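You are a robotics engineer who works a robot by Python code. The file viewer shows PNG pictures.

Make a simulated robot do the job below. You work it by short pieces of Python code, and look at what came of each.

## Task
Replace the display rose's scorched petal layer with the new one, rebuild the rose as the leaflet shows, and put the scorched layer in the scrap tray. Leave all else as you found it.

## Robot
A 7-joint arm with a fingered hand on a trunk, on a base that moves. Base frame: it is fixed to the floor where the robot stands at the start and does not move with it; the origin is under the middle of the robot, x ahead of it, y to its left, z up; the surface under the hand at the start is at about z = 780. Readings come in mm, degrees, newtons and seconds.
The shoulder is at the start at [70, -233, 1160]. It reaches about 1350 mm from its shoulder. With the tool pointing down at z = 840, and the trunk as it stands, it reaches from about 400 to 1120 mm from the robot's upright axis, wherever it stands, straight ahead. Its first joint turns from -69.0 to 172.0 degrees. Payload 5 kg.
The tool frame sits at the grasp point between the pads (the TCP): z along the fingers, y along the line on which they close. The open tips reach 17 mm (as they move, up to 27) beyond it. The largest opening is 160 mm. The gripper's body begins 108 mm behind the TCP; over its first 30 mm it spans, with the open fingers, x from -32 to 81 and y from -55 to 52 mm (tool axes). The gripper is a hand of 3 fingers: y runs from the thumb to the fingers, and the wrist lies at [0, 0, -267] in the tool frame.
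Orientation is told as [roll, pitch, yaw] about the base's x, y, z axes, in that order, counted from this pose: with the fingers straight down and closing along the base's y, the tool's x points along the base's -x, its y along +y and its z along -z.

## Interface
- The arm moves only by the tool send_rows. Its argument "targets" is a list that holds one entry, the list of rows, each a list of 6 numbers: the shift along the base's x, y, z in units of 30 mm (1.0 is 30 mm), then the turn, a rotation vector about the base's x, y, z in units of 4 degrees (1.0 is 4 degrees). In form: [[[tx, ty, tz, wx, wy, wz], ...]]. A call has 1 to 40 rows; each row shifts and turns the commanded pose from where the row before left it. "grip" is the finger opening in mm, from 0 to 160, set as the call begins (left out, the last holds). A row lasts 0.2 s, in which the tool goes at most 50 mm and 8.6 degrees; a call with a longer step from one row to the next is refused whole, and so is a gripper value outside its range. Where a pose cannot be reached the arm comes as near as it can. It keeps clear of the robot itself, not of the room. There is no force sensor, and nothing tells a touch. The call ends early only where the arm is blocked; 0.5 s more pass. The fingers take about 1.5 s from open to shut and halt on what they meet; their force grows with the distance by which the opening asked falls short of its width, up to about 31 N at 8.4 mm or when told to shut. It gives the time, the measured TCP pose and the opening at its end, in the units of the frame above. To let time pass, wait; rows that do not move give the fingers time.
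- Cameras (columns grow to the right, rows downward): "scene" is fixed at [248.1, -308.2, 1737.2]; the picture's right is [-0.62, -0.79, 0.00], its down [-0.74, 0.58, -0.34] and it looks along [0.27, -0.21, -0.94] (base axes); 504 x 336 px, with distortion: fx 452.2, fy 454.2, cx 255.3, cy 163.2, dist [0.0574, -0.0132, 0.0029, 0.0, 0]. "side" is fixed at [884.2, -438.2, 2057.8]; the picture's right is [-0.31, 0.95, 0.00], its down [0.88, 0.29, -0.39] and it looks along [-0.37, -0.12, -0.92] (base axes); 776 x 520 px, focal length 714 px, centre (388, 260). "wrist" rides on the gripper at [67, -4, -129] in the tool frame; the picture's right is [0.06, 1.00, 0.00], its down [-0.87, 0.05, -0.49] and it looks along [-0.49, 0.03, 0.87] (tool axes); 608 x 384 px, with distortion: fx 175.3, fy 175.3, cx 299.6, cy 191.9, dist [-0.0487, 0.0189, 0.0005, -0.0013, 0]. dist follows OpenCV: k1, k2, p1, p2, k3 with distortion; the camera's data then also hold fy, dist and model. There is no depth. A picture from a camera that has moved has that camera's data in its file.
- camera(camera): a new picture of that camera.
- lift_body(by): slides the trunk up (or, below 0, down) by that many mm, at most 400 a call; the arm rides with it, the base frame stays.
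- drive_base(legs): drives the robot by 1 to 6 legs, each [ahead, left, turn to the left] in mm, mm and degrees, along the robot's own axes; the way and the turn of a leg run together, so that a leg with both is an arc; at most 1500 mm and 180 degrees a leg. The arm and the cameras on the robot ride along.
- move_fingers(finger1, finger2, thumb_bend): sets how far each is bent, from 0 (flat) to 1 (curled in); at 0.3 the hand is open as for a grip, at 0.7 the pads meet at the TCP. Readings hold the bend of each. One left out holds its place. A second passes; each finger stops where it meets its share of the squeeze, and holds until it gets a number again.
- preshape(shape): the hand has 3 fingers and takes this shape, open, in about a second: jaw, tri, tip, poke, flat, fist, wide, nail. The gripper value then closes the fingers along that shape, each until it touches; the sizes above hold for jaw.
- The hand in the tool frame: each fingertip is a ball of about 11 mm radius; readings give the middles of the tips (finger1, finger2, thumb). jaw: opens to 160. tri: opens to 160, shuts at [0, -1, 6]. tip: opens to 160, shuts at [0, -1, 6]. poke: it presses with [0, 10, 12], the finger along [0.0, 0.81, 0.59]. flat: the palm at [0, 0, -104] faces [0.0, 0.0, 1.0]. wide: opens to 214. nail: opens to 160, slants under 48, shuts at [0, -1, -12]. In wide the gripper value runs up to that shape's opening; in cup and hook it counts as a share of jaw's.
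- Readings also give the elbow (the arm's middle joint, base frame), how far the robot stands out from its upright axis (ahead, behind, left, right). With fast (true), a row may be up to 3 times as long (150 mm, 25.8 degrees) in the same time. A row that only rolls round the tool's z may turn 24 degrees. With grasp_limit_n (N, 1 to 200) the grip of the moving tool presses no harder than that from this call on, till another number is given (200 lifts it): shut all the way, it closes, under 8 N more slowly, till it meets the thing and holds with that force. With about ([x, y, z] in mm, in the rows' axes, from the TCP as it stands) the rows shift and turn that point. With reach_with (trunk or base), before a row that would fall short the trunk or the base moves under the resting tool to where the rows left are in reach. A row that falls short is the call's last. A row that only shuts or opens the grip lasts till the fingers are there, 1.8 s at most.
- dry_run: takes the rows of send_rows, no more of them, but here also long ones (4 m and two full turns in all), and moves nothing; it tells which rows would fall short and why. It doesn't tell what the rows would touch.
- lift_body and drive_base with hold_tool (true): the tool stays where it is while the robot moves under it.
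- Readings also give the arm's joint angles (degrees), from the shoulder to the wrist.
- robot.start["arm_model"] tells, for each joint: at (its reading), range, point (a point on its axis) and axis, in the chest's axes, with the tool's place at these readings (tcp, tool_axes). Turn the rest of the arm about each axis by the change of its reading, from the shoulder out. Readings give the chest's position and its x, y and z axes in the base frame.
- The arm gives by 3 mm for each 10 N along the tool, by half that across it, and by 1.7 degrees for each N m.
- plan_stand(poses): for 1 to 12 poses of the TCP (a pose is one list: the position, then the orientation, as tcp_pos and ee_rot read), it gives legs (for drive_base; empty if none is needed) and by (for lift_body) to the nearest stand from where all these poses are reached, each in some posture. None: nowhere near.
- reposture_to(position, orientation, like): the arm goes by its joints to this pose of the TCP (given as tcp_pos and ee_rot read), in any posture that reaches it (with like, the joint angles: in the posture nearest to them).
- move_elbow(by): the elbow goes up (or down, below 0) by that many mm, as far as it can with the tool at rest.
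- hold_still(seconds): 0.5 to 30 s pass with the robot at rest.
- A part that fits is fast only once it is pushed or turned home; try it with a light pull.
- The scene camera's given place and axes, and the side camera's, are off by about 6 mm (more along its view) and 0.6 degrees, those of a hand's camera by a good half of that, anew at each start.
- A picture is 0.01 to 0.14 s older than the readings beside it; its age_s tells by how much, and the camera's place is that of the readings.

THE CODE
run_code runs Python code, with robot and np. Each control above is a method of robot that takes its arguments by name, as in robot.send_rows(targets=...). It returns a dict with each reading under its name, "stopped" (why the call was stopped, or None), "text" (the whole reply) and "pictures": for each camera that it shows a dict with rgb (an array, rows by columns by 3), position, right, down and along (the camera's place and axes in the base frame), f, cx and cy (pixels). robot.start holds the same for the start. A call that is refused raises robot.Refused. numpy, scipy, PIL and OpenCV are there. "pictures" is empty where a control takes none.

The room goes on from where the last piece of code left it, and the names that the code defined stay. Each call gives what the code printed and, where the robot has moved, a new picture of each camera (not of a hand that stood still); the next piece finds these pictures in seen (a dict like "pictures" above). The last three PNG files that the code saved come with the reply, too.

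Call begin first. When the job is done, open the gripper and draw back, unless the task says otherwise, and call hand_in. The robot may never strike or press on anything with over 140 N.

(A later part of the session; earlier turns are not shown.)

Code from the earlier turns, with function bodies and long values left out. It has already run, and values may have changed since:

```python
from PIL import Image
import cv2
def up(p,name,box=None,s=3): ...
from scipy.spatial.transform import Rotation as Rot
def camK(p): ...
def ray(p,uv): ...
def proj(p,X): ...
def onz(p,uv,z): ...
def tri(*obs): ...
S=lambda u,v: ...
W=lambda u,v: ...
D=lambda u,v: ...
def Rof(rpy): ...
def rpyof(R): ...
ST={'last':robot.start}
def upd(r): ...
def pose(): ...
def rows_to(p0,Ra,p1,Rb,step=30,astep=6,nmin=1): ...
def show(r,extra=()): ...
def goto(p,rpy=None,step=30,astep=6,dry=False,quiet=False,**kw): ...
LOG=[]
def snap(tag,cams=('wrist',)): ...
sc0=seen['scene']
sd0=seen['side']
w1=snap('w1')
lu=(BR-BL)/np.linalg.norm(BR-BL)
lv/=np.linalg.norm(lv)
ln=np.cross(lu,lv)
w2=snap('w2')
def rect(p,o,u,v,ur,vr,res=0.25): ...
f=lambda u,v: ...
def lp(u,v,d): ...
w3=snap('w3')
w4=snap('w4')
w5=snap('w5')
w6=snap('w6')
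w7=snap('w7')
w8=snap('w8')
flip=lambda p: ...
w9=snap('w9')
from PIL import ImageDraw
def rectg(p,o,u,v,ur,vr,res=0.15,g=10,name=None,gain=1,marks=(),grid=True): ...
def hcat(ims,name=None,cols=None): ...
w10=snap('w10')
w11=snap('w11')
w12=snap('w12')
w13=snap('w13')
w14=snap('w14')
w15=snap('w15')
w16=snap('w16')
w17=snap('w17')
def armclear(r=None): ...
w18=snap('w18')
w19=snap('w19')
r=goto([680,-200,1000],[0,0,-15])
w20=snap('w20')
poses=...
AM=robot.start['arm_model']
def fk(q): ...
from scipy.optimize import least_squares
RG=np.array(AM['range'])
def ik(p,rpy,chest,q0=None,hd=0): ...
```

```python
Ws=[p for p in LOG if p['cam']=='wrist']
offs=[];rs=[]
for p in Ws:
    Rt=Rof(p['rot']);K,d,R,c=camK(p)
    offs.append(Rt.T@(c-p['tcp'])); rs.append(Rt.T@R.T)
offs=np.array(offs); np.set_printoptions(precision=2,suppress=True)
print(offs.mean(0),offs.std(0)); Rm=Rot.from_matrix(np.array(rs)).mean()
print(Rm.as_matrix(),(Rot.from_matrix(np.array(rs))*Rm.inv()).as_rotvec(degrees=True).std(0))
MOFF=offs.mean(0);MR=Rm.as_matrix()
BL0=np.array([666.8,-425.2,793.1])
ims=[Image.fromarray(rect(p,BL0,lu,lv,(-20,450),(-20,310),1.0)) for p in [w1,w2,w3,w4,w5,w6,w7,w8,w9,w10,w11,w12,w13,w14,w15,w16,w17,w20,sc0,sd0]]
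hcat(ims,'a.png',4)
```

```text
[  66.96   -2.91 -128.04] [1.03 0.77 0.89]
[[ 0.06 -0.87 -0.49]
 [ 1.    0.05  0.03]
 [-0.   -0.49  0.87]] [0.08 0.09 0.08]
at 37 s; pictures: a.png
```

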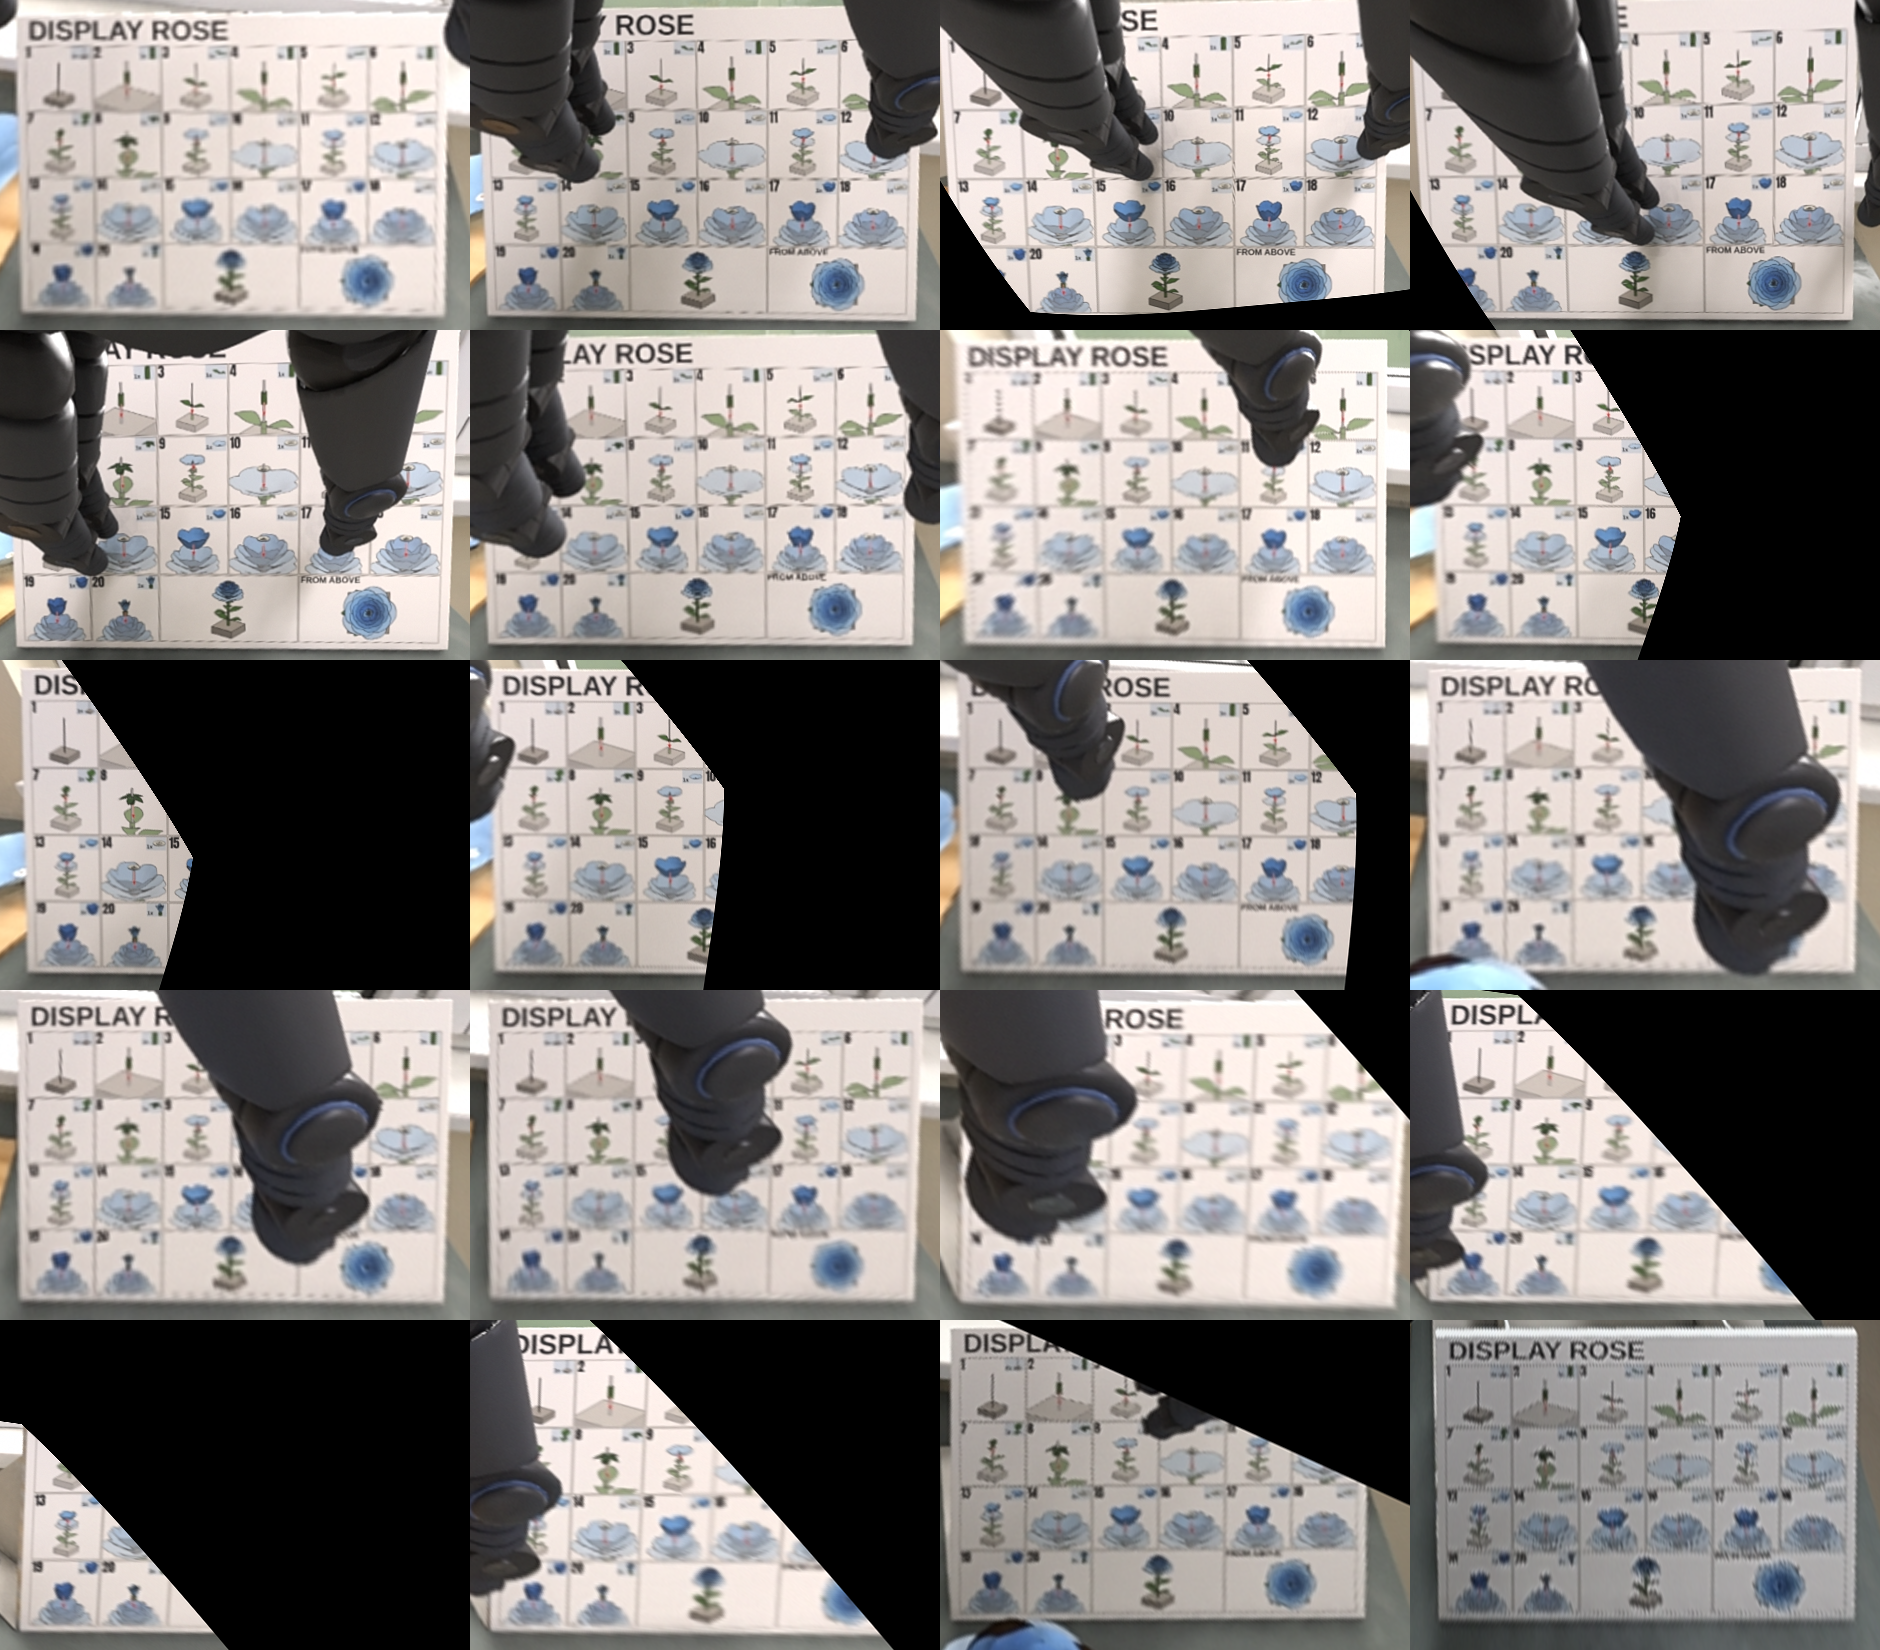

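```python
RES=0.5; UR=(-20,450);VR=(-20,310)
def gray(a): return cv2.cvtColor(a,cv2.COLOR_RGB2GRAY).astype(np.float32)
def prep(a,s=2.0):
    g=np.log(a[...,0].astype(np.float32)+10); return cv2.GaussianBlur(g,(0,0),s)-cv2.GaussianBlur(g,(0,0),14)
tmplA=prep(rect(w1,BL0,lu,lv,UR,VR,RES),1.0)
cents=[(u,v) for u in np.arange(35,410,35) for v in np.arange(30,275,33)]
def subpix(m):
    _,mx,_,(x,y)=cv2.minMaxLoc(m)
    if x in(0,m.shape[1]-1) or y in(0,m.shape[0]-1): return None
    dx=0.5*(m[y,x-1]-m[y,x+1])/(m[y,x-1]-2*m[y,x]+m[y,x+1]); dy=0.5*(m[y-1,x]-m[y+1,x])/(m[y-1,x]-2*m[y,x]+m[y+1,x])
    return x+dx,y+dy,mx
def match_leaf(p,tm,o,u,v,srch=28,h=44,thr=0.8):
    a=rect(p,o,u,v,UR,VR,RES); g=prep(a); out={}
    for k,(cu,cv_) in enumerate(cents):
        x=int(round((cu-UR[0])/RES));y=int(round((VR[1]-cv_)/RES))
        t=tm[y-h:y+h+1,x-h:x+h+1]; s=g[y-h-srch:y+h+srch+1,x-h-srch:x+h+srch+1]
        if t.std()<0.05 or s.shape!=(2*(h+srch)+1,)*2: continue
        r=subpix(cv2.matchTemplate(s,t,cv2.TM_CCOEFF_NORMED))
        if r is None or r[2]<thr: continue
        dx,dy=r[0]-srch,r[1]-srch
        pa=a[int(y+dy)-h-6:int(y+dy)+h+7,int(x+dx)-h-6:int(x+dx)+h+7]
        if (pa.max(2)<5).any(): continue
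        X=o+u*(cu+dx*RES)+v*(cv_-dy*RES)
        out[k]=proj(p,X)
    return out
sc0['cam']='scene';sd0['cam']='side';sc0['tag']='sc0';sd0['tag']='sd0'
views=[w1,w2,w3,w4,w5,w6,w7,w8,w9,w10,w11,w12,w13,w14,w15,w16,w20,sc0,sd0]
M=[match_leaf(p,tmplA,BL0,lu,lv) for p in views]
print([len(m) for m in M])
def applyc(p,d,e=None):
    q=dict(p);K,dd,R,c=camK(p)
    U,_,Vt=np.linalg.svd(R);R=U@Vt
    c=c+R.T@d[:3]; R=Rot.from_rotvec(np.radians(d[3:6])).as_matrix()@R
    if e is not None:
        c=c+e[:3]; R=R@Rot.from_rotvec(np.radians(e[3:6])).as_matrix().T
    q['position']=c;q['right'],q['down'],q['along']=R; return q
def projf(p,X):
    K,d,R,c=camK(p); Xc=(X-c)@R.T
    x=Xc[...,0]/Xc[...,2];y=Xc[...,1]/Xc[...,2];r2=x*x+y*y
    k=1+d[0]*r2+d[1]*r2*r2+d[4]*r2**3
    xd=x*k+2*d[2]*x*y+d[3]*(r2+2*x*x); yd=y*k+d[2]*(r2+2*y*y)+2*d[3]*x*y
    return np.stack([K[0,0]*xd+K[0,2],K[1,1]*yd+K[1,2]],-1)
def BA(views,M,sp=1.0,sr=0.1,verbose=True):
    nv=len(views); C=np.array(cents,float); nc=len(C)
    def unpack(x): return x[:6],x[6:12],x[12:18],x[18:21],x[21:21+6*nv].reshape(nv,6),x[21+6*nv:].reshape(nc,2)
    def f(x,det=False):
        dw,ds,dd,pl,E,dC=unpack(x)
        Cc=C+dC; X=BL0+Cc[:,:1]*lu+Cc[:,1:]*lv+(pl[0]+pl[1]*(Cc[:,:1]-210)/200+pl[2]*(Cc[:,1:]-150)/150)*ln
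        rs=[]
        for p,m,e in zip(views,M,E):
            if not m: rs.append(np.zeros(0));continue
            q=applyc(p,{'wrist':dw,'scene':ds,'side':dd}[p['cam']],e if p['cam']=='wrist' else None)
            ks=list(m); rs.append((projf(q,X[ks])-np.array([m[k] for k in ks])).ravel())
        if det: return rs
        return np.r_[np.concatenate(rs)/0.15,(E/np.array([sp]*3+[sr]*3)).ravel(),dw/np.array([3,3,3,.4,.4,.4]),ds/np.array([6,6,9,.6,.6,.6]),dd/np.array([6,6,9,.6,.6,.6]),dC.ravel()/10]
    s=least_squares(f,np.zeros(21+6*nv+2*nc),loss='soft_l1',f_scale=2,max_nfev=25)
    o=unpack(s.x)
    if verbose:
        cov=np.sqrt(np.diag(np.linalg.inv(s.jac.T@s.jac)))
        print('wrist',o[0],cov[:6]);print('scene',o[1],cov[6:12]);print('side',o[2],cov[12:18]);print('plane',o[3])
        for p,e,r in zip(views,o[4],f(s.x,True)): print(p['tag'],e,len(r)//2,round(float(np.sqrt((r**2).mean())),2) if len(r) else None, (np.array(p['tcp'])+Rof(p['rot'])@MOFF-p['position']) if p['cam']=='wrist' else '')
    return o
import time;t=time.time();o=BA(views,M);print(time.time()-t)
```

```text
[78, 56, 44, 41, 34, 64, 68, 29, 16, 31, 53, 39, 44, 56, 34, 23, 27, 31, 70]
wrist [-2.31 -0.57  6.61 -0.34 -0.17 -0.06] [0.49 0.81 0.62 0.05 0.06 0.06]
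scene [-1.06  2.61 -1.91  0.26 -0.77 -0.51] [2.67 2.54 1.45 0.14 0.14 0.1 ]
side [ 3.29 -4.23 -0.57  0.19 -0.38 -0.54] [1.15 1.25 1.5  0.06 0.06 0.07]
plane [2.04 2.26 3.67]
w1 [ 0.    0.82  0.5   0.05  0.01 -0.  ] 78 0.08 [-0.44 -0.42 -0.72]
w2 [ 1.23  0.11 -0.67 -0.03 -0.    0.06] 56 0.07 [ 2.65  0.11 -0.85]
w3 [ 0.31 -0.45  0.05  0.05  0.06 -0.14] 44 0.16 [ 0.39 -0.17  1.13]
w4 [ 0.01  0.48  0.78 -0.11 -0.08 -0.02] 41 0.14 [-0.22  0.39  1.11]
w5 [ 0.47 -0.56 -0.03 -0.03 -0.06 -0.02] 34 0.13 [ 0.86 -0.5  -0.67]
w6 [-0.54 -0.94 -1.2   0.12  0.07 -0.1 ] 64 0.08 [-0.32 -0.61 -0.45]
w7 [-0.06  0.82  0.81  0.09 -0.04  0.15] 68 0.07 [0.01 1.27 0.76]
w8 [ 0.63 -0.33 -0.49  0.01  0.01  0.13] 29 0.08 [-1.3  -2.13 -1.05]
w9 [-0.25  0.15 -0.39 -0.03 -0.01  0.04] 16 0.06 [-1.06  0.41  0.16]
w10 [ 0.11  0.47 -0.86  0.01  0.02  0.05] 31 0.05 [-1.29 -0.43 -0.99]
w11 [-0.92 -0.09  0.21 -0.04 -0.04  0.01] 53 0.09 [-0.3  -1.73 -0.39]
w12 [-0.34 -0.28  0.52  0.03 -0.01 -0.01] 39 0.06 [ 0.24 -0.81  0.94]
w13 [-0.48 -0.16  0.67 -0.05  0.04 -0.02] 44 0.07 [-0.43 -0.31  0.96]
w14 [-0.89  0.18  0.51  0.05  0.02 -0.17] 56 0.08 [-0.03 -0.81  1.26]
w15 [ 1.23 -0.3   0.04 -0.07 -0.    0.01] 34 0.09 [ 1.45 -0.58  0.6 ]
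w16 [ 0.03 -0.31  0.22 -0.06  0.07  0.02] 23 0.14 [ 0.37 -0.21  0.87]
w20 [-0.01 -0.12 -0.5  -0.    0.01  0.  ] 27 0.12 [ 0.18 -0.05 -1.7 ]
sc0 [ 0. -0. -0. -0.  0. -0.] 31 0.11 
sd0 [ 0. -0.  0. -0. -0. -0.] 70 0.13 
33.82311034202576
at 37 s; pictures: none, as the robot has not moved
```

```python
CAL={'wrist':o[0].copy(),'scene':o[1].copy(),'side':o[2].copy()}
EPIC={p['tag']:e.copy() for p,e in zip(views,o[4]) if p['cam']=='wrist'}
def cal(p,cam=None):
    if p.get('cald'): return p
    cam=cam or p['cam']
    e=None
    if cam=='wrist':
        e=EPIC.get(p.get('tag'))
        if e is None and 'tcp' in p:
            e=np.r_[0.5*(np.array(p['tcp'])+Rof(p['rot'])@MOFF-p['position']),0,0,0]
    q=applyc(p,CAL[cam],e); q['cald']=True; return q
def toolcam(p):
    q=dict(p); q['position']=MOFF.copy(); q['right'],q['down'],q['along']=MR.T
    q=applyc(q,CAL['wrist']); q['cald']=True; return q
tc=toolcam(w17); print(tc['position'])
tips=np.mean([p['tips'] for p in Ws],0); print(tips,np.std([p['tips'] for p in Ws],0))
def sphere_outline(c,X,r,n=60):
    v=np.array(X)-c['position'];d=np.linalg.norm(v);v=v/d
    a=np.cross(v,[0.3,0.5,0.1]);a/=np.linalg.norm(a);b=np.cross(v,a)
    th=np.linspace(0,2*np.pi,n)[:,None]; rr=r*np.sqrt(1-r*r/d/d)
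    return np.array(X)-v*r*r/d+rr*(np.cos(th)*a+np.sin(th)*b)
def overlay(c,curves,box,s=6,name=None,gain=1,gamma=1):
    a=c['rgb']
    if gain!=1 or gamma!=1: a=np.clip(255*(a/255.)**gamma*gain,0,255).astype(np.uint8)
    im=Image.fromarray(a).crop(box); im=im.resize((int(im.width*s),int(im.height*s)),Image.BICUBIC); d=ImageDraw.Draw(im)
    for cu in curves:
        col=(255,0,0)
        if isinstance(cu,tuple): cu,col=cu
        uv=(projf(c,np.array(cu,float).reshape(-1,3))-np.array(box[:2])+0.5)*s
        if len(uv)==1: d.ellipse([uv[0,0]-2,uv[0,1]-2,uv[0,0]+2,uv[0,1]+2],outline=col)
        else: d.line([tuple(x) for x in uv],fill=col)
    if name: im.save(name)
    return im
overlay(tc,[sphere_outline(tc,t,11) for t in tips],(140,140,470,240),5,'a.png')
PEG={'W1':(509.8,-288.2),'W2':(524.3,-233.6),'B1':(584.6,-311),'B2':(603.3,-238.3),'P1':(675.8,-313.3),'P2':(709.3,-204.3)}
ims=[]
for k,(x,y) in PEG.items():
    for p in [w16,w17,w18,w19,w20]:
        ims.append(rectg(cal(p),[x,y,0]+np.array([0,0,805.]),[0,-1,0],[1,0,0],(-20,20),(-20,20),0.15))
hcat(ims,'b.png',5)
```

```text
[  64.06   -5.04 -122.01]
[[ 15.5  90.1   7.3]
 [-14.9  89.8   5.9]
 [ -0.5 -91.5   5.6]] [[0. 0. 0.]
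 [0. 0. 0.]
 [0. 0. 0.]]
at 37 s; pictures: a.png, b.png
```

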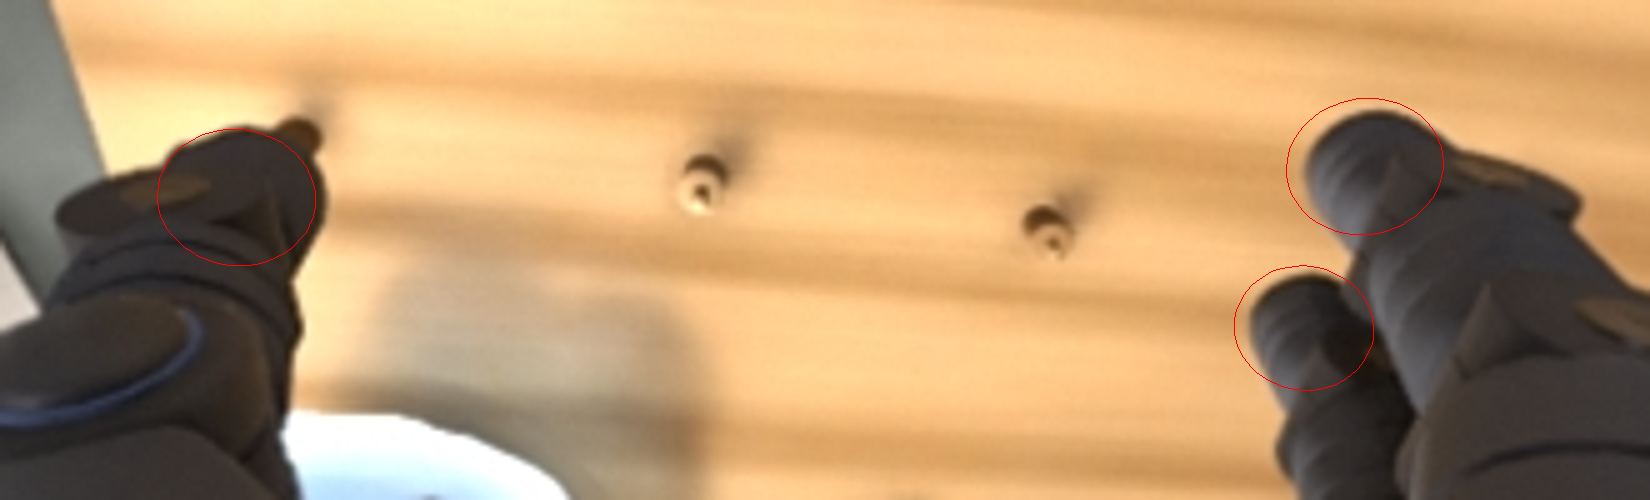

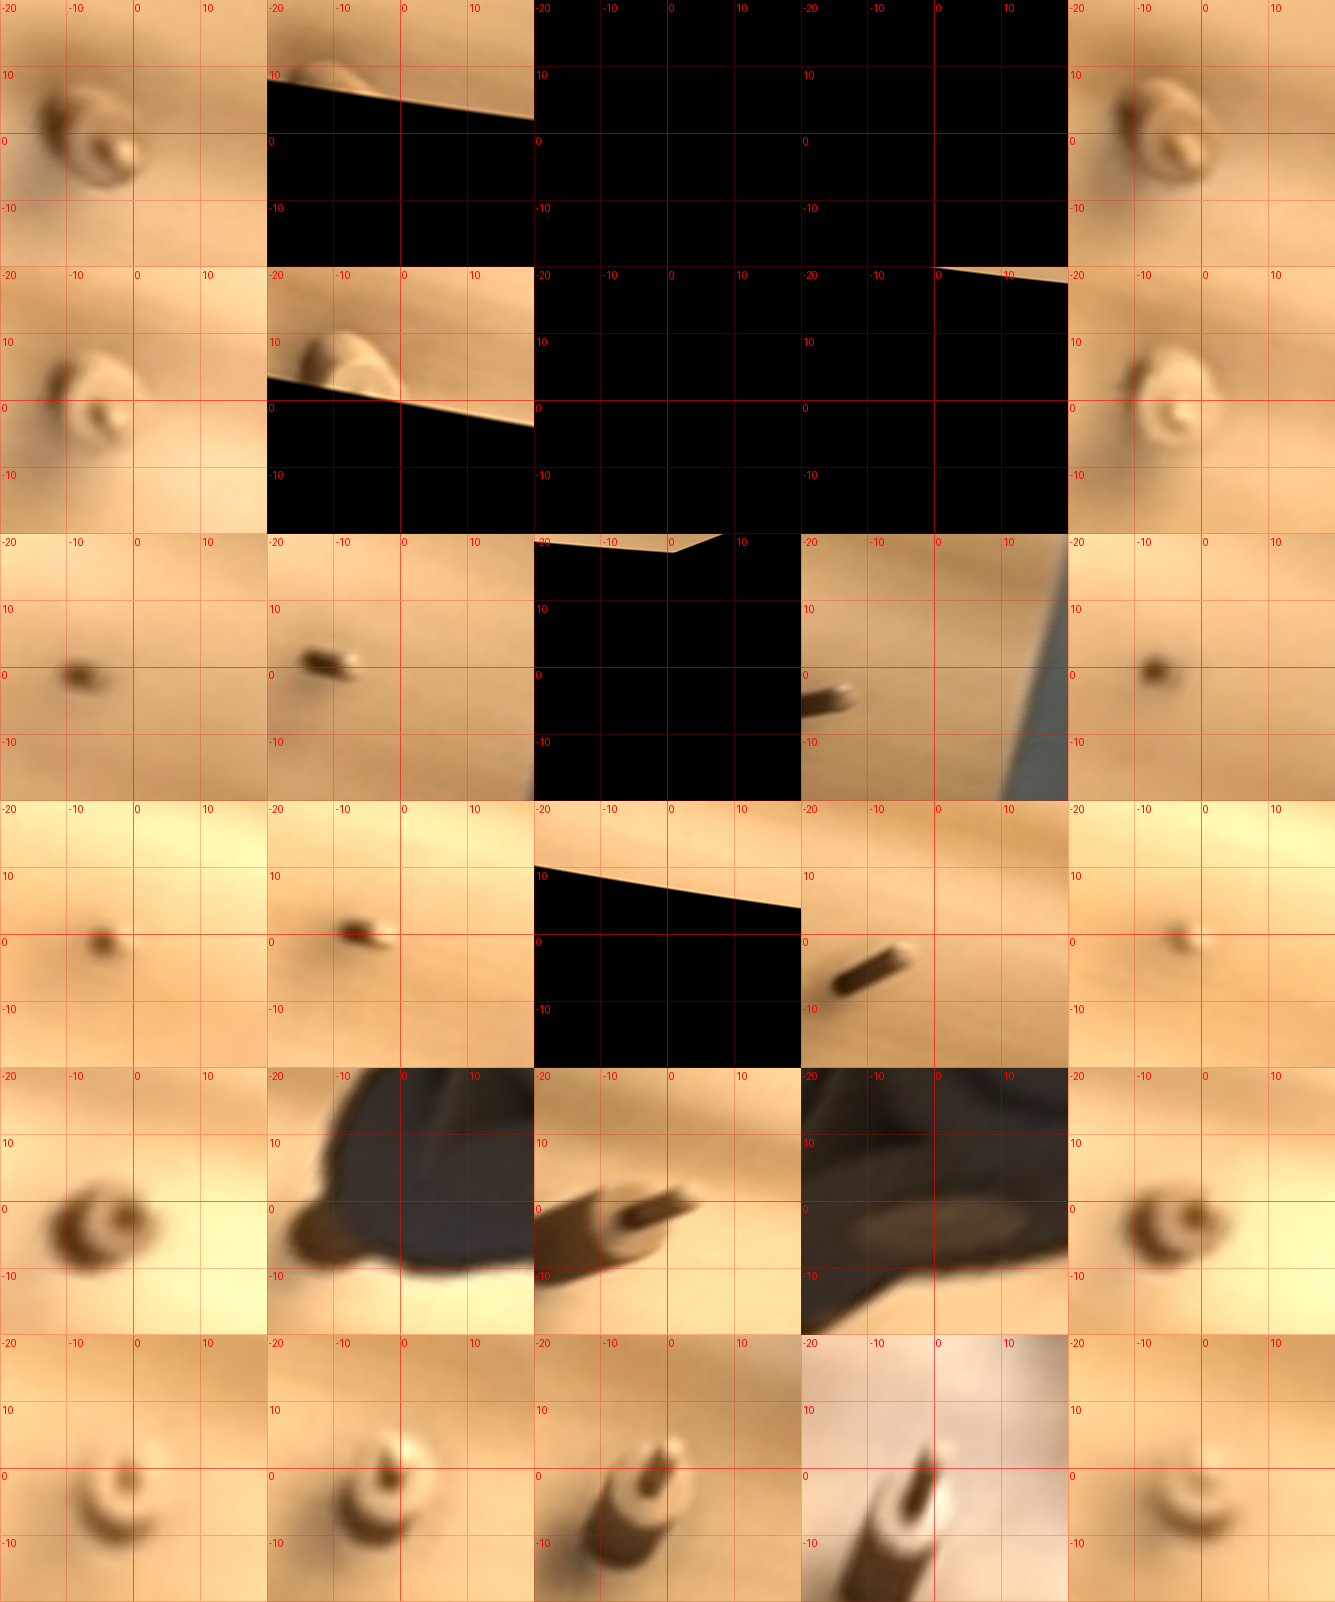

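```python
r=goto([680,-220,1200],[0,0,-15])
r=goto([680,-480,1250],[0,-20,0])
goto([780,-500,1330],[0,-68,0],dry=True)
r=goto([780,-500,1330],[0,-68,0])
def grip(w,n=2,**kw):
    return upd(robot.send_rows(targets=[[[0]*6]*n],grip=float(w),**kw))
HAND={}
ims=[]
for sh in ['jaw','nail']:
    upd(robot.preshape(shape=sh))
    for w in [160,130,100,60,48,36,26,10]:
        r=grip(w); HAND[sh,w]=np.array(r['fingertips']); print(sh,w,r['opening'],r['bend'],r['fingertips'])
        if w in(130,100,60,48,36,26):
            p=cal(snap('h',('side',))); p0,Rt=pose()
            ims.append(rectg(p,p0,Rt[:,1],-Rt[:,2],(-110,110),(-40,140),0.5,g=20))
hcat(ims,'a.png',4)
```

```text
t 38.5 tcp [678.7, -220.9, 1199.9] rot [0.1, -0.4, -15.3] open 159.9 J [-32.3, 146.8, 55.4, 105.7, -80.5, 44.0, 76.7] stopped None
t 40.7 tcp [680.8, -478.4, 1250.3] rot [-0.1, -20.0, 0.3] open 159.9 J [-7.0, 132.5, 26.8, 108.9, -69.5, 32.0, 44.4] stopped None
every row is in reach
fingertips at the last pose, as now bent (base frame): [[781.0, -410.0, 1314.0], [792.0, -410.0, 1342.0], [785.0, -592.0, 1328.0]]
t 43.1 tcp [780.5, -499.3, 1329.6] rot [-0.2, -67.8, -0.1] open 159.9 J [-0.4, 113.9, 26.5, 120.3, -47.6, -12.6, 44.2] stopped None
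jaw 160 159.9 [0.3, 0.3, 0.3] [[15.5, 90.1, 7.3], [-14.9, 89.8, 5.9], [-0.5, -91.5, 5.6]]
jaw 130 129.9 [0.38, 0.38, 0.38] [[15.6, 74.7, 7.5], [-14.6, 74.7, 7.0], [-0.4, -76.7, 5.5]]
jaw 100 98.0 [0.45, 0.45, 0.46] [[15.3, 60.1, 7.7], [-14.5, 60.1, 7.2], [0.5, -61.5, 4.8]]
jaw 60 59.9 [0.55, 0.55, 0.55] [[15.6, 40.5, 6.4], [-15.2, 39.6, 5.8], [-0.2, -40.9, 4.7]]
jaw 48 47.0 [0.58, 0.58, 0.58] [[14.9, 33.8, 5.7], [-15.2, 34.2, 5.4], [0.2, -35.9, 5.0]]
jaw 36 35.5 [0.61, 0.61, 0.61] [[15.1, 28.3, 6.7], [-15.1, 28.6, 5.6], [-0.6, -29.4, 5.6]]
jaw 26 27.4 [0.64, 0.64, 0.63] [[14.9, 23.4, 5.8], [-15.2, 22.9, 5.8], [-0.6, -25.1, 4.3]]
jaw 10 10.4 [0.68, 0.68, 0.68] [[14.6, 15.0, 6.3], [-14.2, 15.4, 5.7], [0.2, -15.6, 4.7]]
nail 160 159.6 [0.3, 0.3, 0.29] [[14.5, 90.5, 6.4], [-14.6, 89.7, 6.1], [0.1, -92.0, 4.6]]
nail 130 126.0 [0.38, 0.38, 0.39] [[15.1, 75.2, 6.3], [-14.8, 74.9, 5.8], [-0.3, -76.5, 4.4]]
nail 100 99.7 [0.45, 0.45, 0.45] [[15.2, 60.4, 6.5], [-14.9, 60.7, 6.6], [0.5, -62.4, 4.6]]
nail 60 60.2 [0.59, 0.59, 0.5] [[14.8, 36.3, -1.9], [-14.4, 35.9, -3.3], [0.2, -34.9, -2.8]]
nail 48 47.6 [0.62, 0.62, 0.46] [[15.0, 34.3, -11.3], [-15.6, 34.2, -11.9], [0.2, -35.3, -12.8]]
nail 36 35.4 [0.66, 0.66, 0.52] [[15.1, 27.8, -12.3], [-14.7, 27.7, -11.5], [0.3, -29.5, -13.6]]
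nail 26 24.8 [0.69, 0.69, 0.54] [[14.7, 23.4, -11.8], [-14.7, 23.4, -11.8], [0.4, -24.7, -13.2]]
nail 10 9.3 [0.73, 0.73, 0.59] [[15.3, 15.3, -11.3], [-14.2, 14.1, -11.3], [-0.1, -15.8, -13.5]]
at 66 s; pictures: scene, wrist, side, a.png
```

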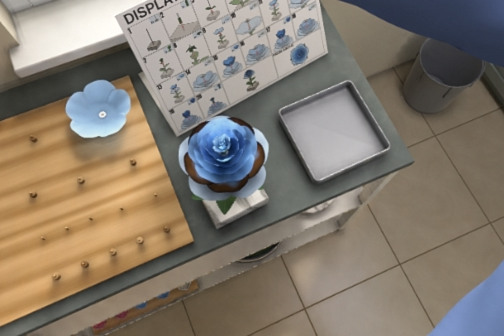

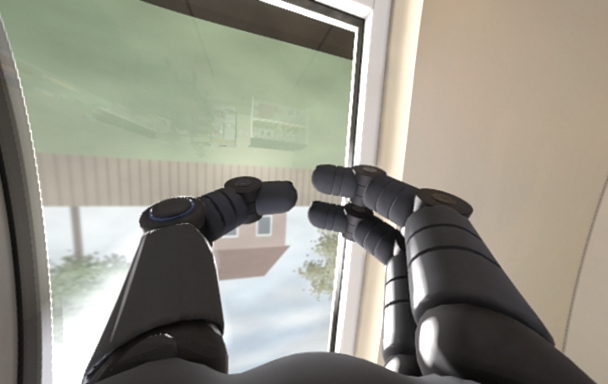

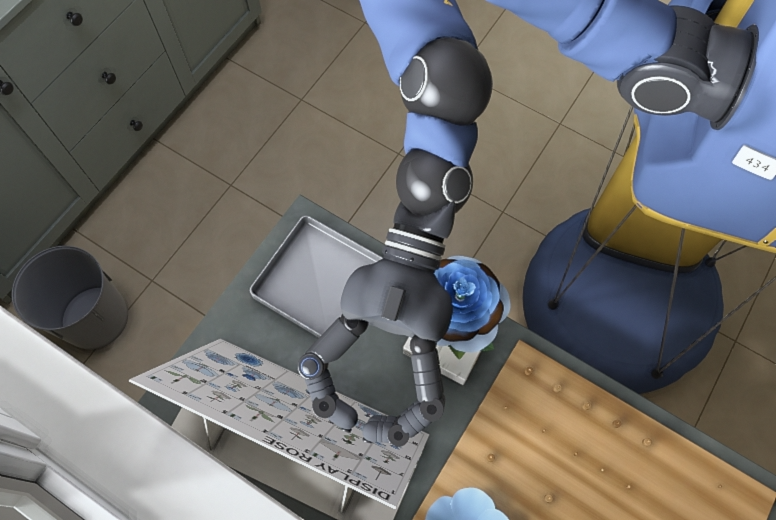

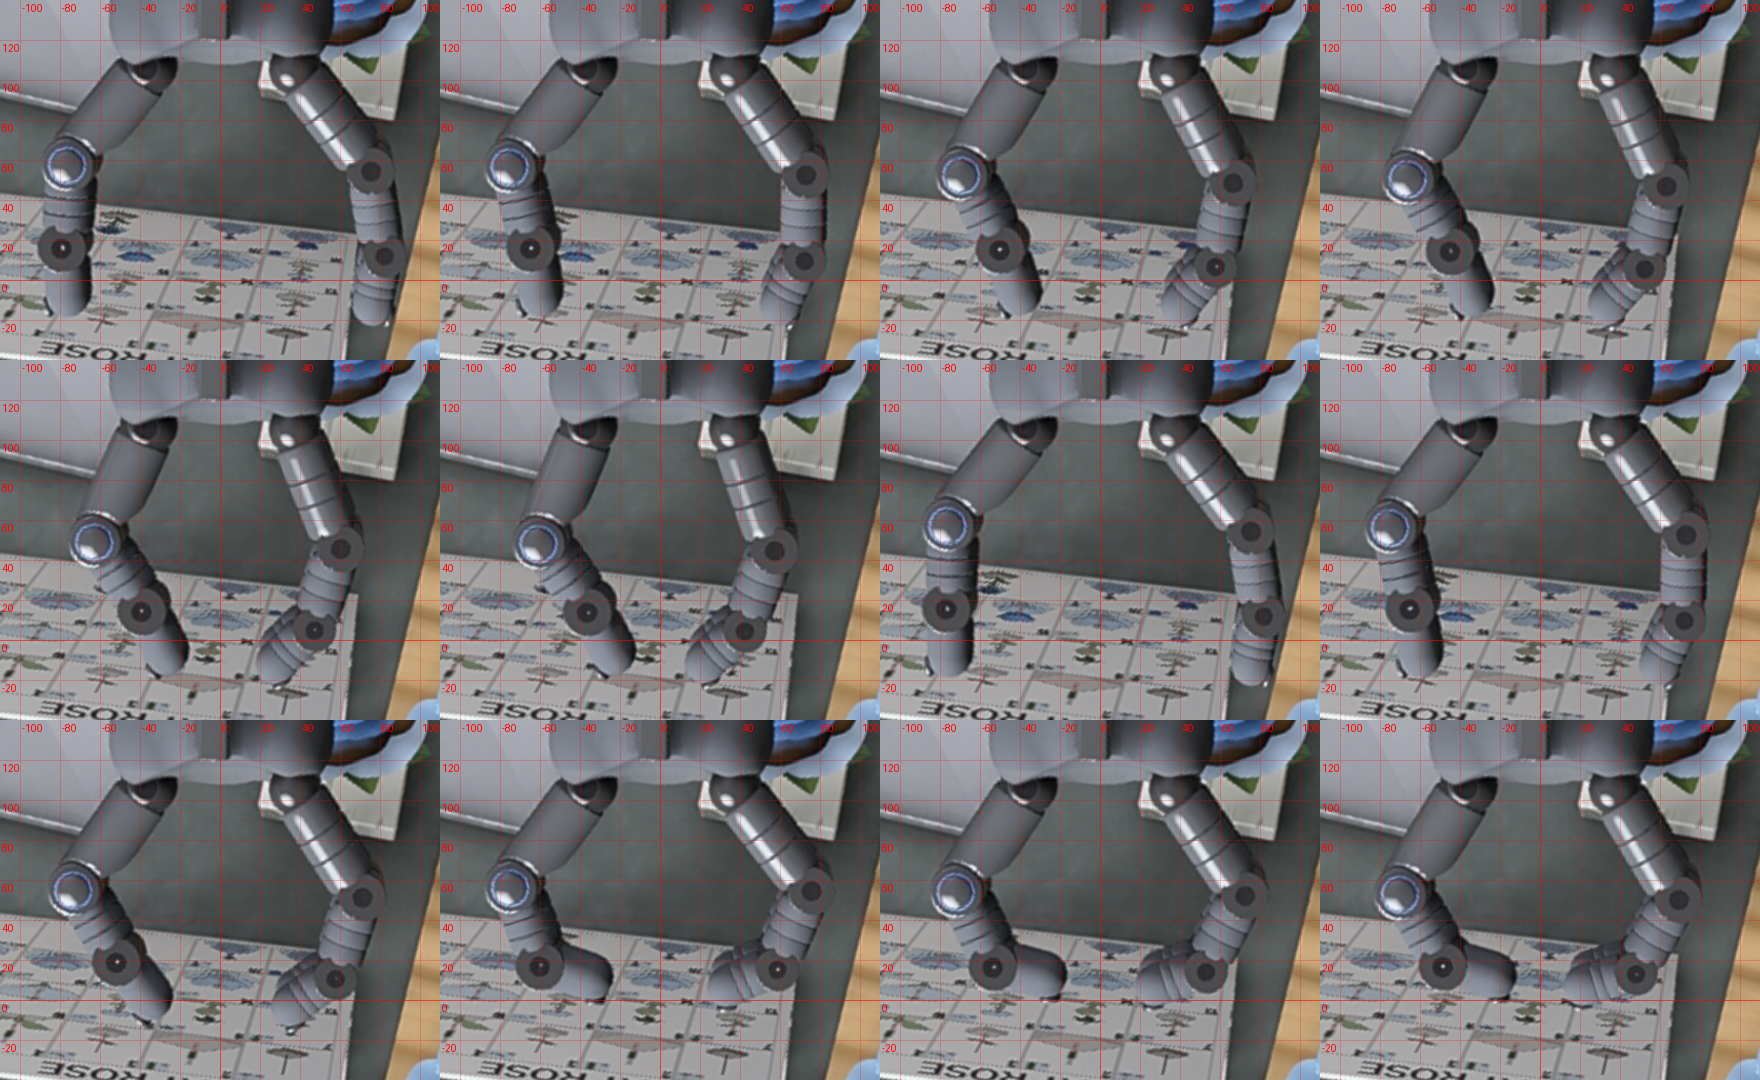

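```python
ims=[];ims2=[]
for sh in ['tip','tri']:
    upd(robot.preshape(shape=sh))
    for w in [130,100,60,40,26,10]:
        r=grip(w); HAND[sh,w]=np.array(r['fingertips']); print(sh,w,r['opening'],r['bend'],r['fingertips'])
        if w in(130,60,40,26):
            pp=snap('h',('side','wrist')); p=cal(pp['side']); p0,Rt=pose()
            ims.append(rectg(p,p0,Rt[:,1],-Rt[:,2],(-110,110),(-40,140),0.5,g=20))
            tc=toolcam(pp['wrist']); ims2.append(overlay(tc,[sphere_outline(tc,t,11) for t in r['fingertips']],(150,120,450,280),1.5))
hcat(ims,'a.png',4);hcat(ims2,'b.png',4)
```

```text
tip 130 126.3 [0.38, 0.38, 0.39] [[14.5, 74.9, 7.0], [-16.3, 74.7, 6.5], [-0.3, -77.1, 4.8]]
tip 100 98.0 [0.45, 0.45, 0.46] [[15.0, 60.1, 6.9], [-14.8, 59.7, 6.2], [0.3, -61.5, 4.9]]
tip 60 58.7 [0.55, 0.55, 0.55] [[15.0, 39.8, 6.4], [-15.7, 40.2, 7.2], [-0.6, -41.8, 5.3]]
tip 40 39.2 [0.6, 0.6, 0.6] [[15.7, 29.9, 6.7], [-15.1, 31.2, 5.5], [-0.3, -32.3, 5.0]]
tip 26 25.6 [0.64, 0.64, 0.63] [[14.9, 23.7, 6.3], [-14.7, 23.3, 6.1], [-0.7, -23.6, 5.0]]
tip 10 9.4 [0.68, 0.68, 0.68] [[15.6, 15.2, 5.5], [-15.2, 14.9, 6.4], [0.1, -16.4, 3.9]]
tri 130 127.4 [0.38, 0.38, 0.38] [[15.3, 73.8, 6.7], [-14.4, 74.1, 7.1], [0.1, -75.7, 6.2]]
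tri 100 97.3 [0.46, 0.46, 0.46] [[15.3, 59.2, 7.4], [-15.3, 59.6, 5.9], [0.2, -61.5, 5.9]]
tri 60 59.3 [0.55, 0.55, 0.55] [[14.3, 39.5, 6.1], [-15.5, 41.5, 5.5], [0.3, -42.0, 4.8]]
tri 40 41.0 [0.6, 0.6, 0.6] [[14.9, 31.5, 5.3], [-15.0, 30.2, 6.2], [-0.6, -32.3, 5.5]]
tri 26 25.5 [0.64, 0.65, 0.64] [[14.8, 21.0, 5.7], [-14.9, 20.9, 5.3], [-0.7, -21.1, 4.0]]
tri 10 9.8 [0.68, 0.68, 0.68] [[14.5, 14.8, 5.9], [-15.0, 15.4, 5.1], [-0.4, -14.4, 4.0]]
at 84 s; pictures: scene, wrist, side, a.png, b.png
```

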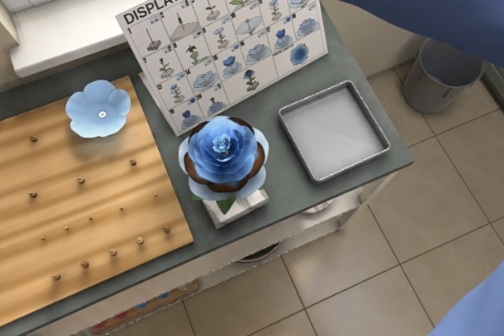

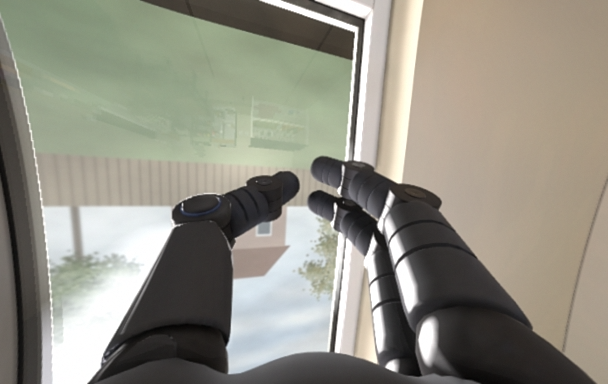

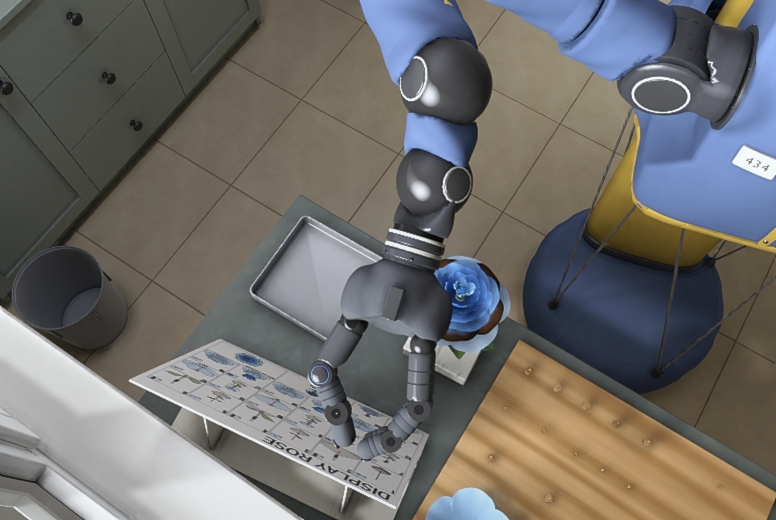

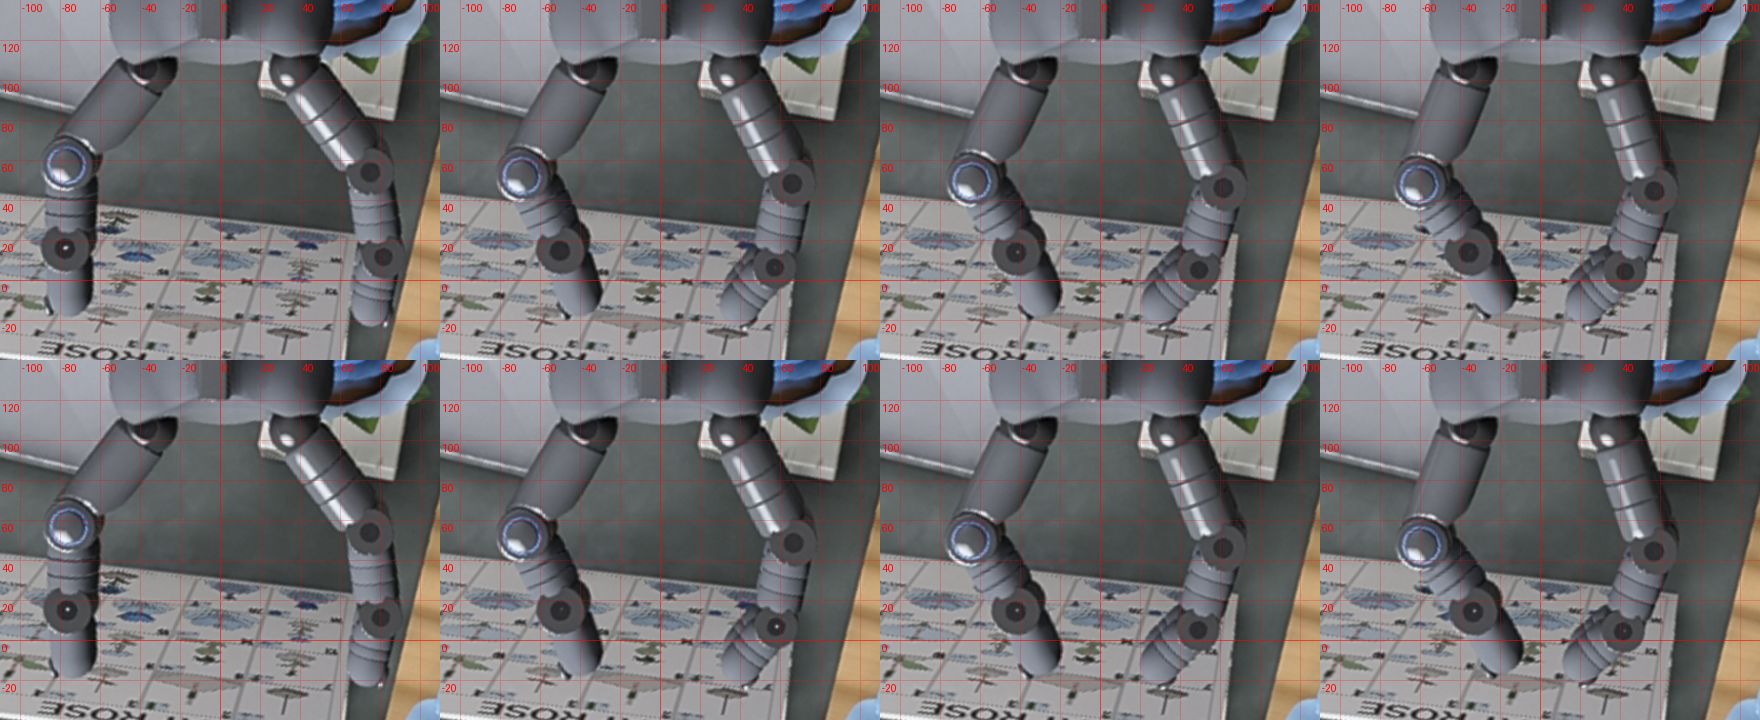

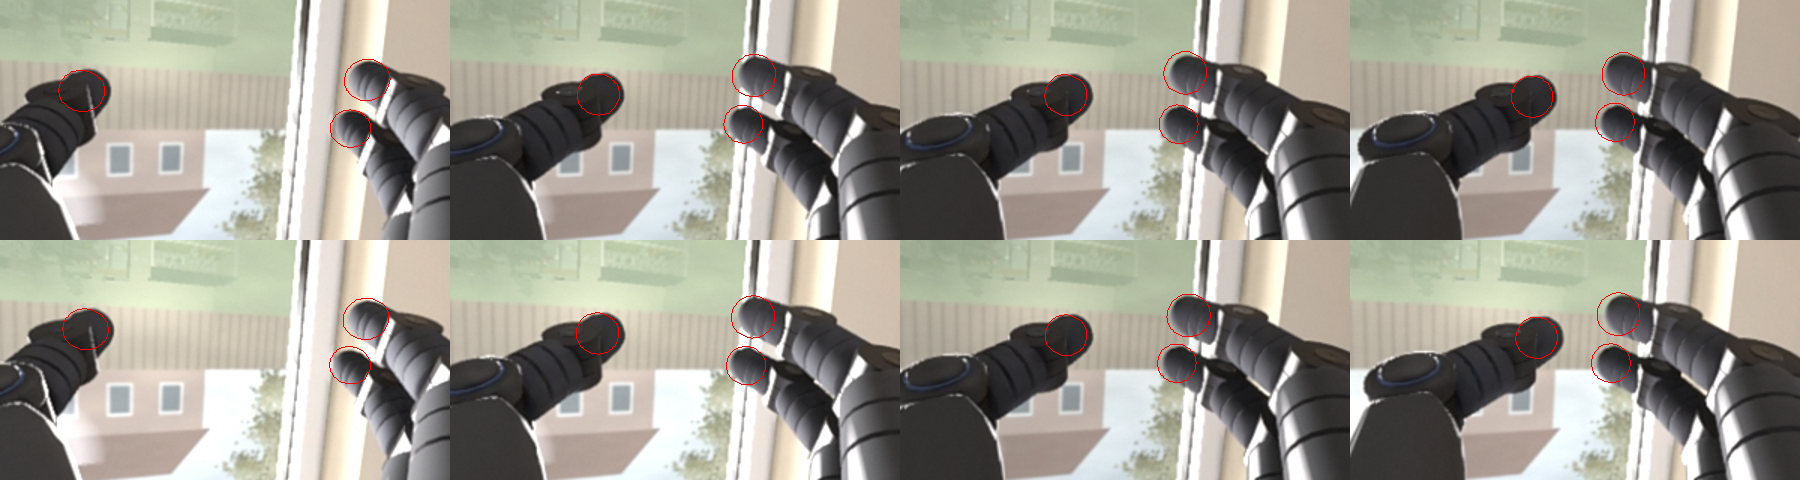

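```python
upd(robot.preshape(shape='jaw')); r=grip(160)
def meas(p):
    # tool pose from both noisy readings
    K,d,R,c=camK(p); Rt=R.T@MR.T; U,_,Vt=np.linalg.svd(Rt);Rt=U@Vt
    Rr=Rof(p['rot']); Rt=Rot.from_matrix(np.array([Rt,Rr])).mean().as_matrix()
    return 0.5*(c-Rt@MOFF+p['tcp']),Rt
p=snap('x'); CMD={}; CMD['p'],CMD['R']=meas(p); TR_=[]
def mv(p=None,rpy=None,d=None,step=30,astep=6,quiet=False,ease=False,**kw):
    p0,Ra=CMD['p'],CMD['R']
    p1=p0+np.array(d,float) if d is not None else (p0 if p is None else np.array(p,float))
    Rb=Ra if rpy is None else (Rof(rpy) if np.ndim(rpy)==1 else rpy)
    dp=p1-p0; w=Rot.from_matrix(Rb@Ra.T).as_rotvec(degrees=True)
    n=int(max(1,np.ceil(np.linalg.norm(dp)/step),np.ceil(np.linalg.norm(w)/astep)))
    if ease:
        n=min(40,int(np.ceil(n*np.pi/2))+1); s=np.diff(0.5-0.5*np.cos(np.linspace(0,np.pi,n+1)))
    else: s=np.ones(n)/n
    rows=[list(map(float,list(dp*k/30)+list(w*k/4))) for k in s]
    for i in range(0,len(rows),40):
        r=upd(robot.send_rows(targets=[rows[i:i+40]],**kw))
        if r['stopped']: break
    e=np.array(r['tcp_pos'])-p1; er=Rot.from_matrix(Rof(r['ee_rot'])@Rb.T).as_rotvec(degrees=True)
    CMD['p'],CMD['R']=p1,Rb; TR_.append((p1,e,er))
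    if r['stopped'] or np.linalg.norm(e)>5:
        print('!!',r['text']); 
        if r['stopped'] or 'short' in r['text']:
            CMD['p'],CMD['R']=pose(); raise RuntimeError('move not done')
    elif not quiet: print('t',r['time_s'],'cmd',p1,'err',e,er,'open',r['opening'],'J',r['joint angles'])
    return r
RC=np.array([489.,-441])
mv([600,-480,1250],[0,-30,0])
ORB=[]
for yaw in [0,-30,30,65,100]:
    dx=np.array([np.cos(np.radians(yaw)),np.sin(np.radians(yaw))])
    mv([*(RC+dx*5),1110],[0,-28,yaw]); ORB.append(snap('orb%d'%yaw))
hcat([Image.fromarray(flip(p)).crop((200,110,420,330)).resize((600,600),Image.BICUBIC) for p in ORB],'a.png',3)
```

```text
t 87.1 cmd [ 600. -480. 1250.] err [ 1.6 -1.3 -0.4] [0.17 0.   0.2 ] open 159.9 J [9.2, 123.6, 21.7, 123.2, -69.6, 24.1, 49.9]
t 90.7 cmd [ 494. -441. 1110.] err [ 0.4 -0.8  1.8] [ 0.35 -0.1  -0.11] open 159.9 J [21.6, 140.9, -9.0, 144.1, -38.9, 16.3, 60.9]
t 91.5 cmd [ 493.33 -443.5  1110.  ] err [1.37 0.6  3.4 ] [ 0.6   0.14 27.08] open 159.9 J [19.4, 146.8, -11.3, 143.9, -32.8, 16.2, 64.0]
t 94.1 cmd [ 493.33 -438.5  1110.  ] err [2.77 1.3  3.2 ] [ 0.32  0.44 27.18] open 159.9 J [23.5, 128.2, -13.8, 132.0, -40.3, 40.9, -1.6]
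t 95.9 cmd [ 491.11 -436.47 1110.  ] err [0.89 1.97 2.6 ] [-0.11  0.48 27.13] open 159.9 J [9.9, 133.5, -9.5, 124.4, -38.2, 57.0, -37.1]
t 97.5 cmd [ 488.13 -436.08 1110.  ] err [2.27 1.48 2.1 ] [-0.13  0.04 27.05] open 159.9 J [-4.2, 136.2, 3.1, 118.5, -56.9, 65.4, -81.8]
at 97 s; pictures: scene, wrist, side, a.png
```

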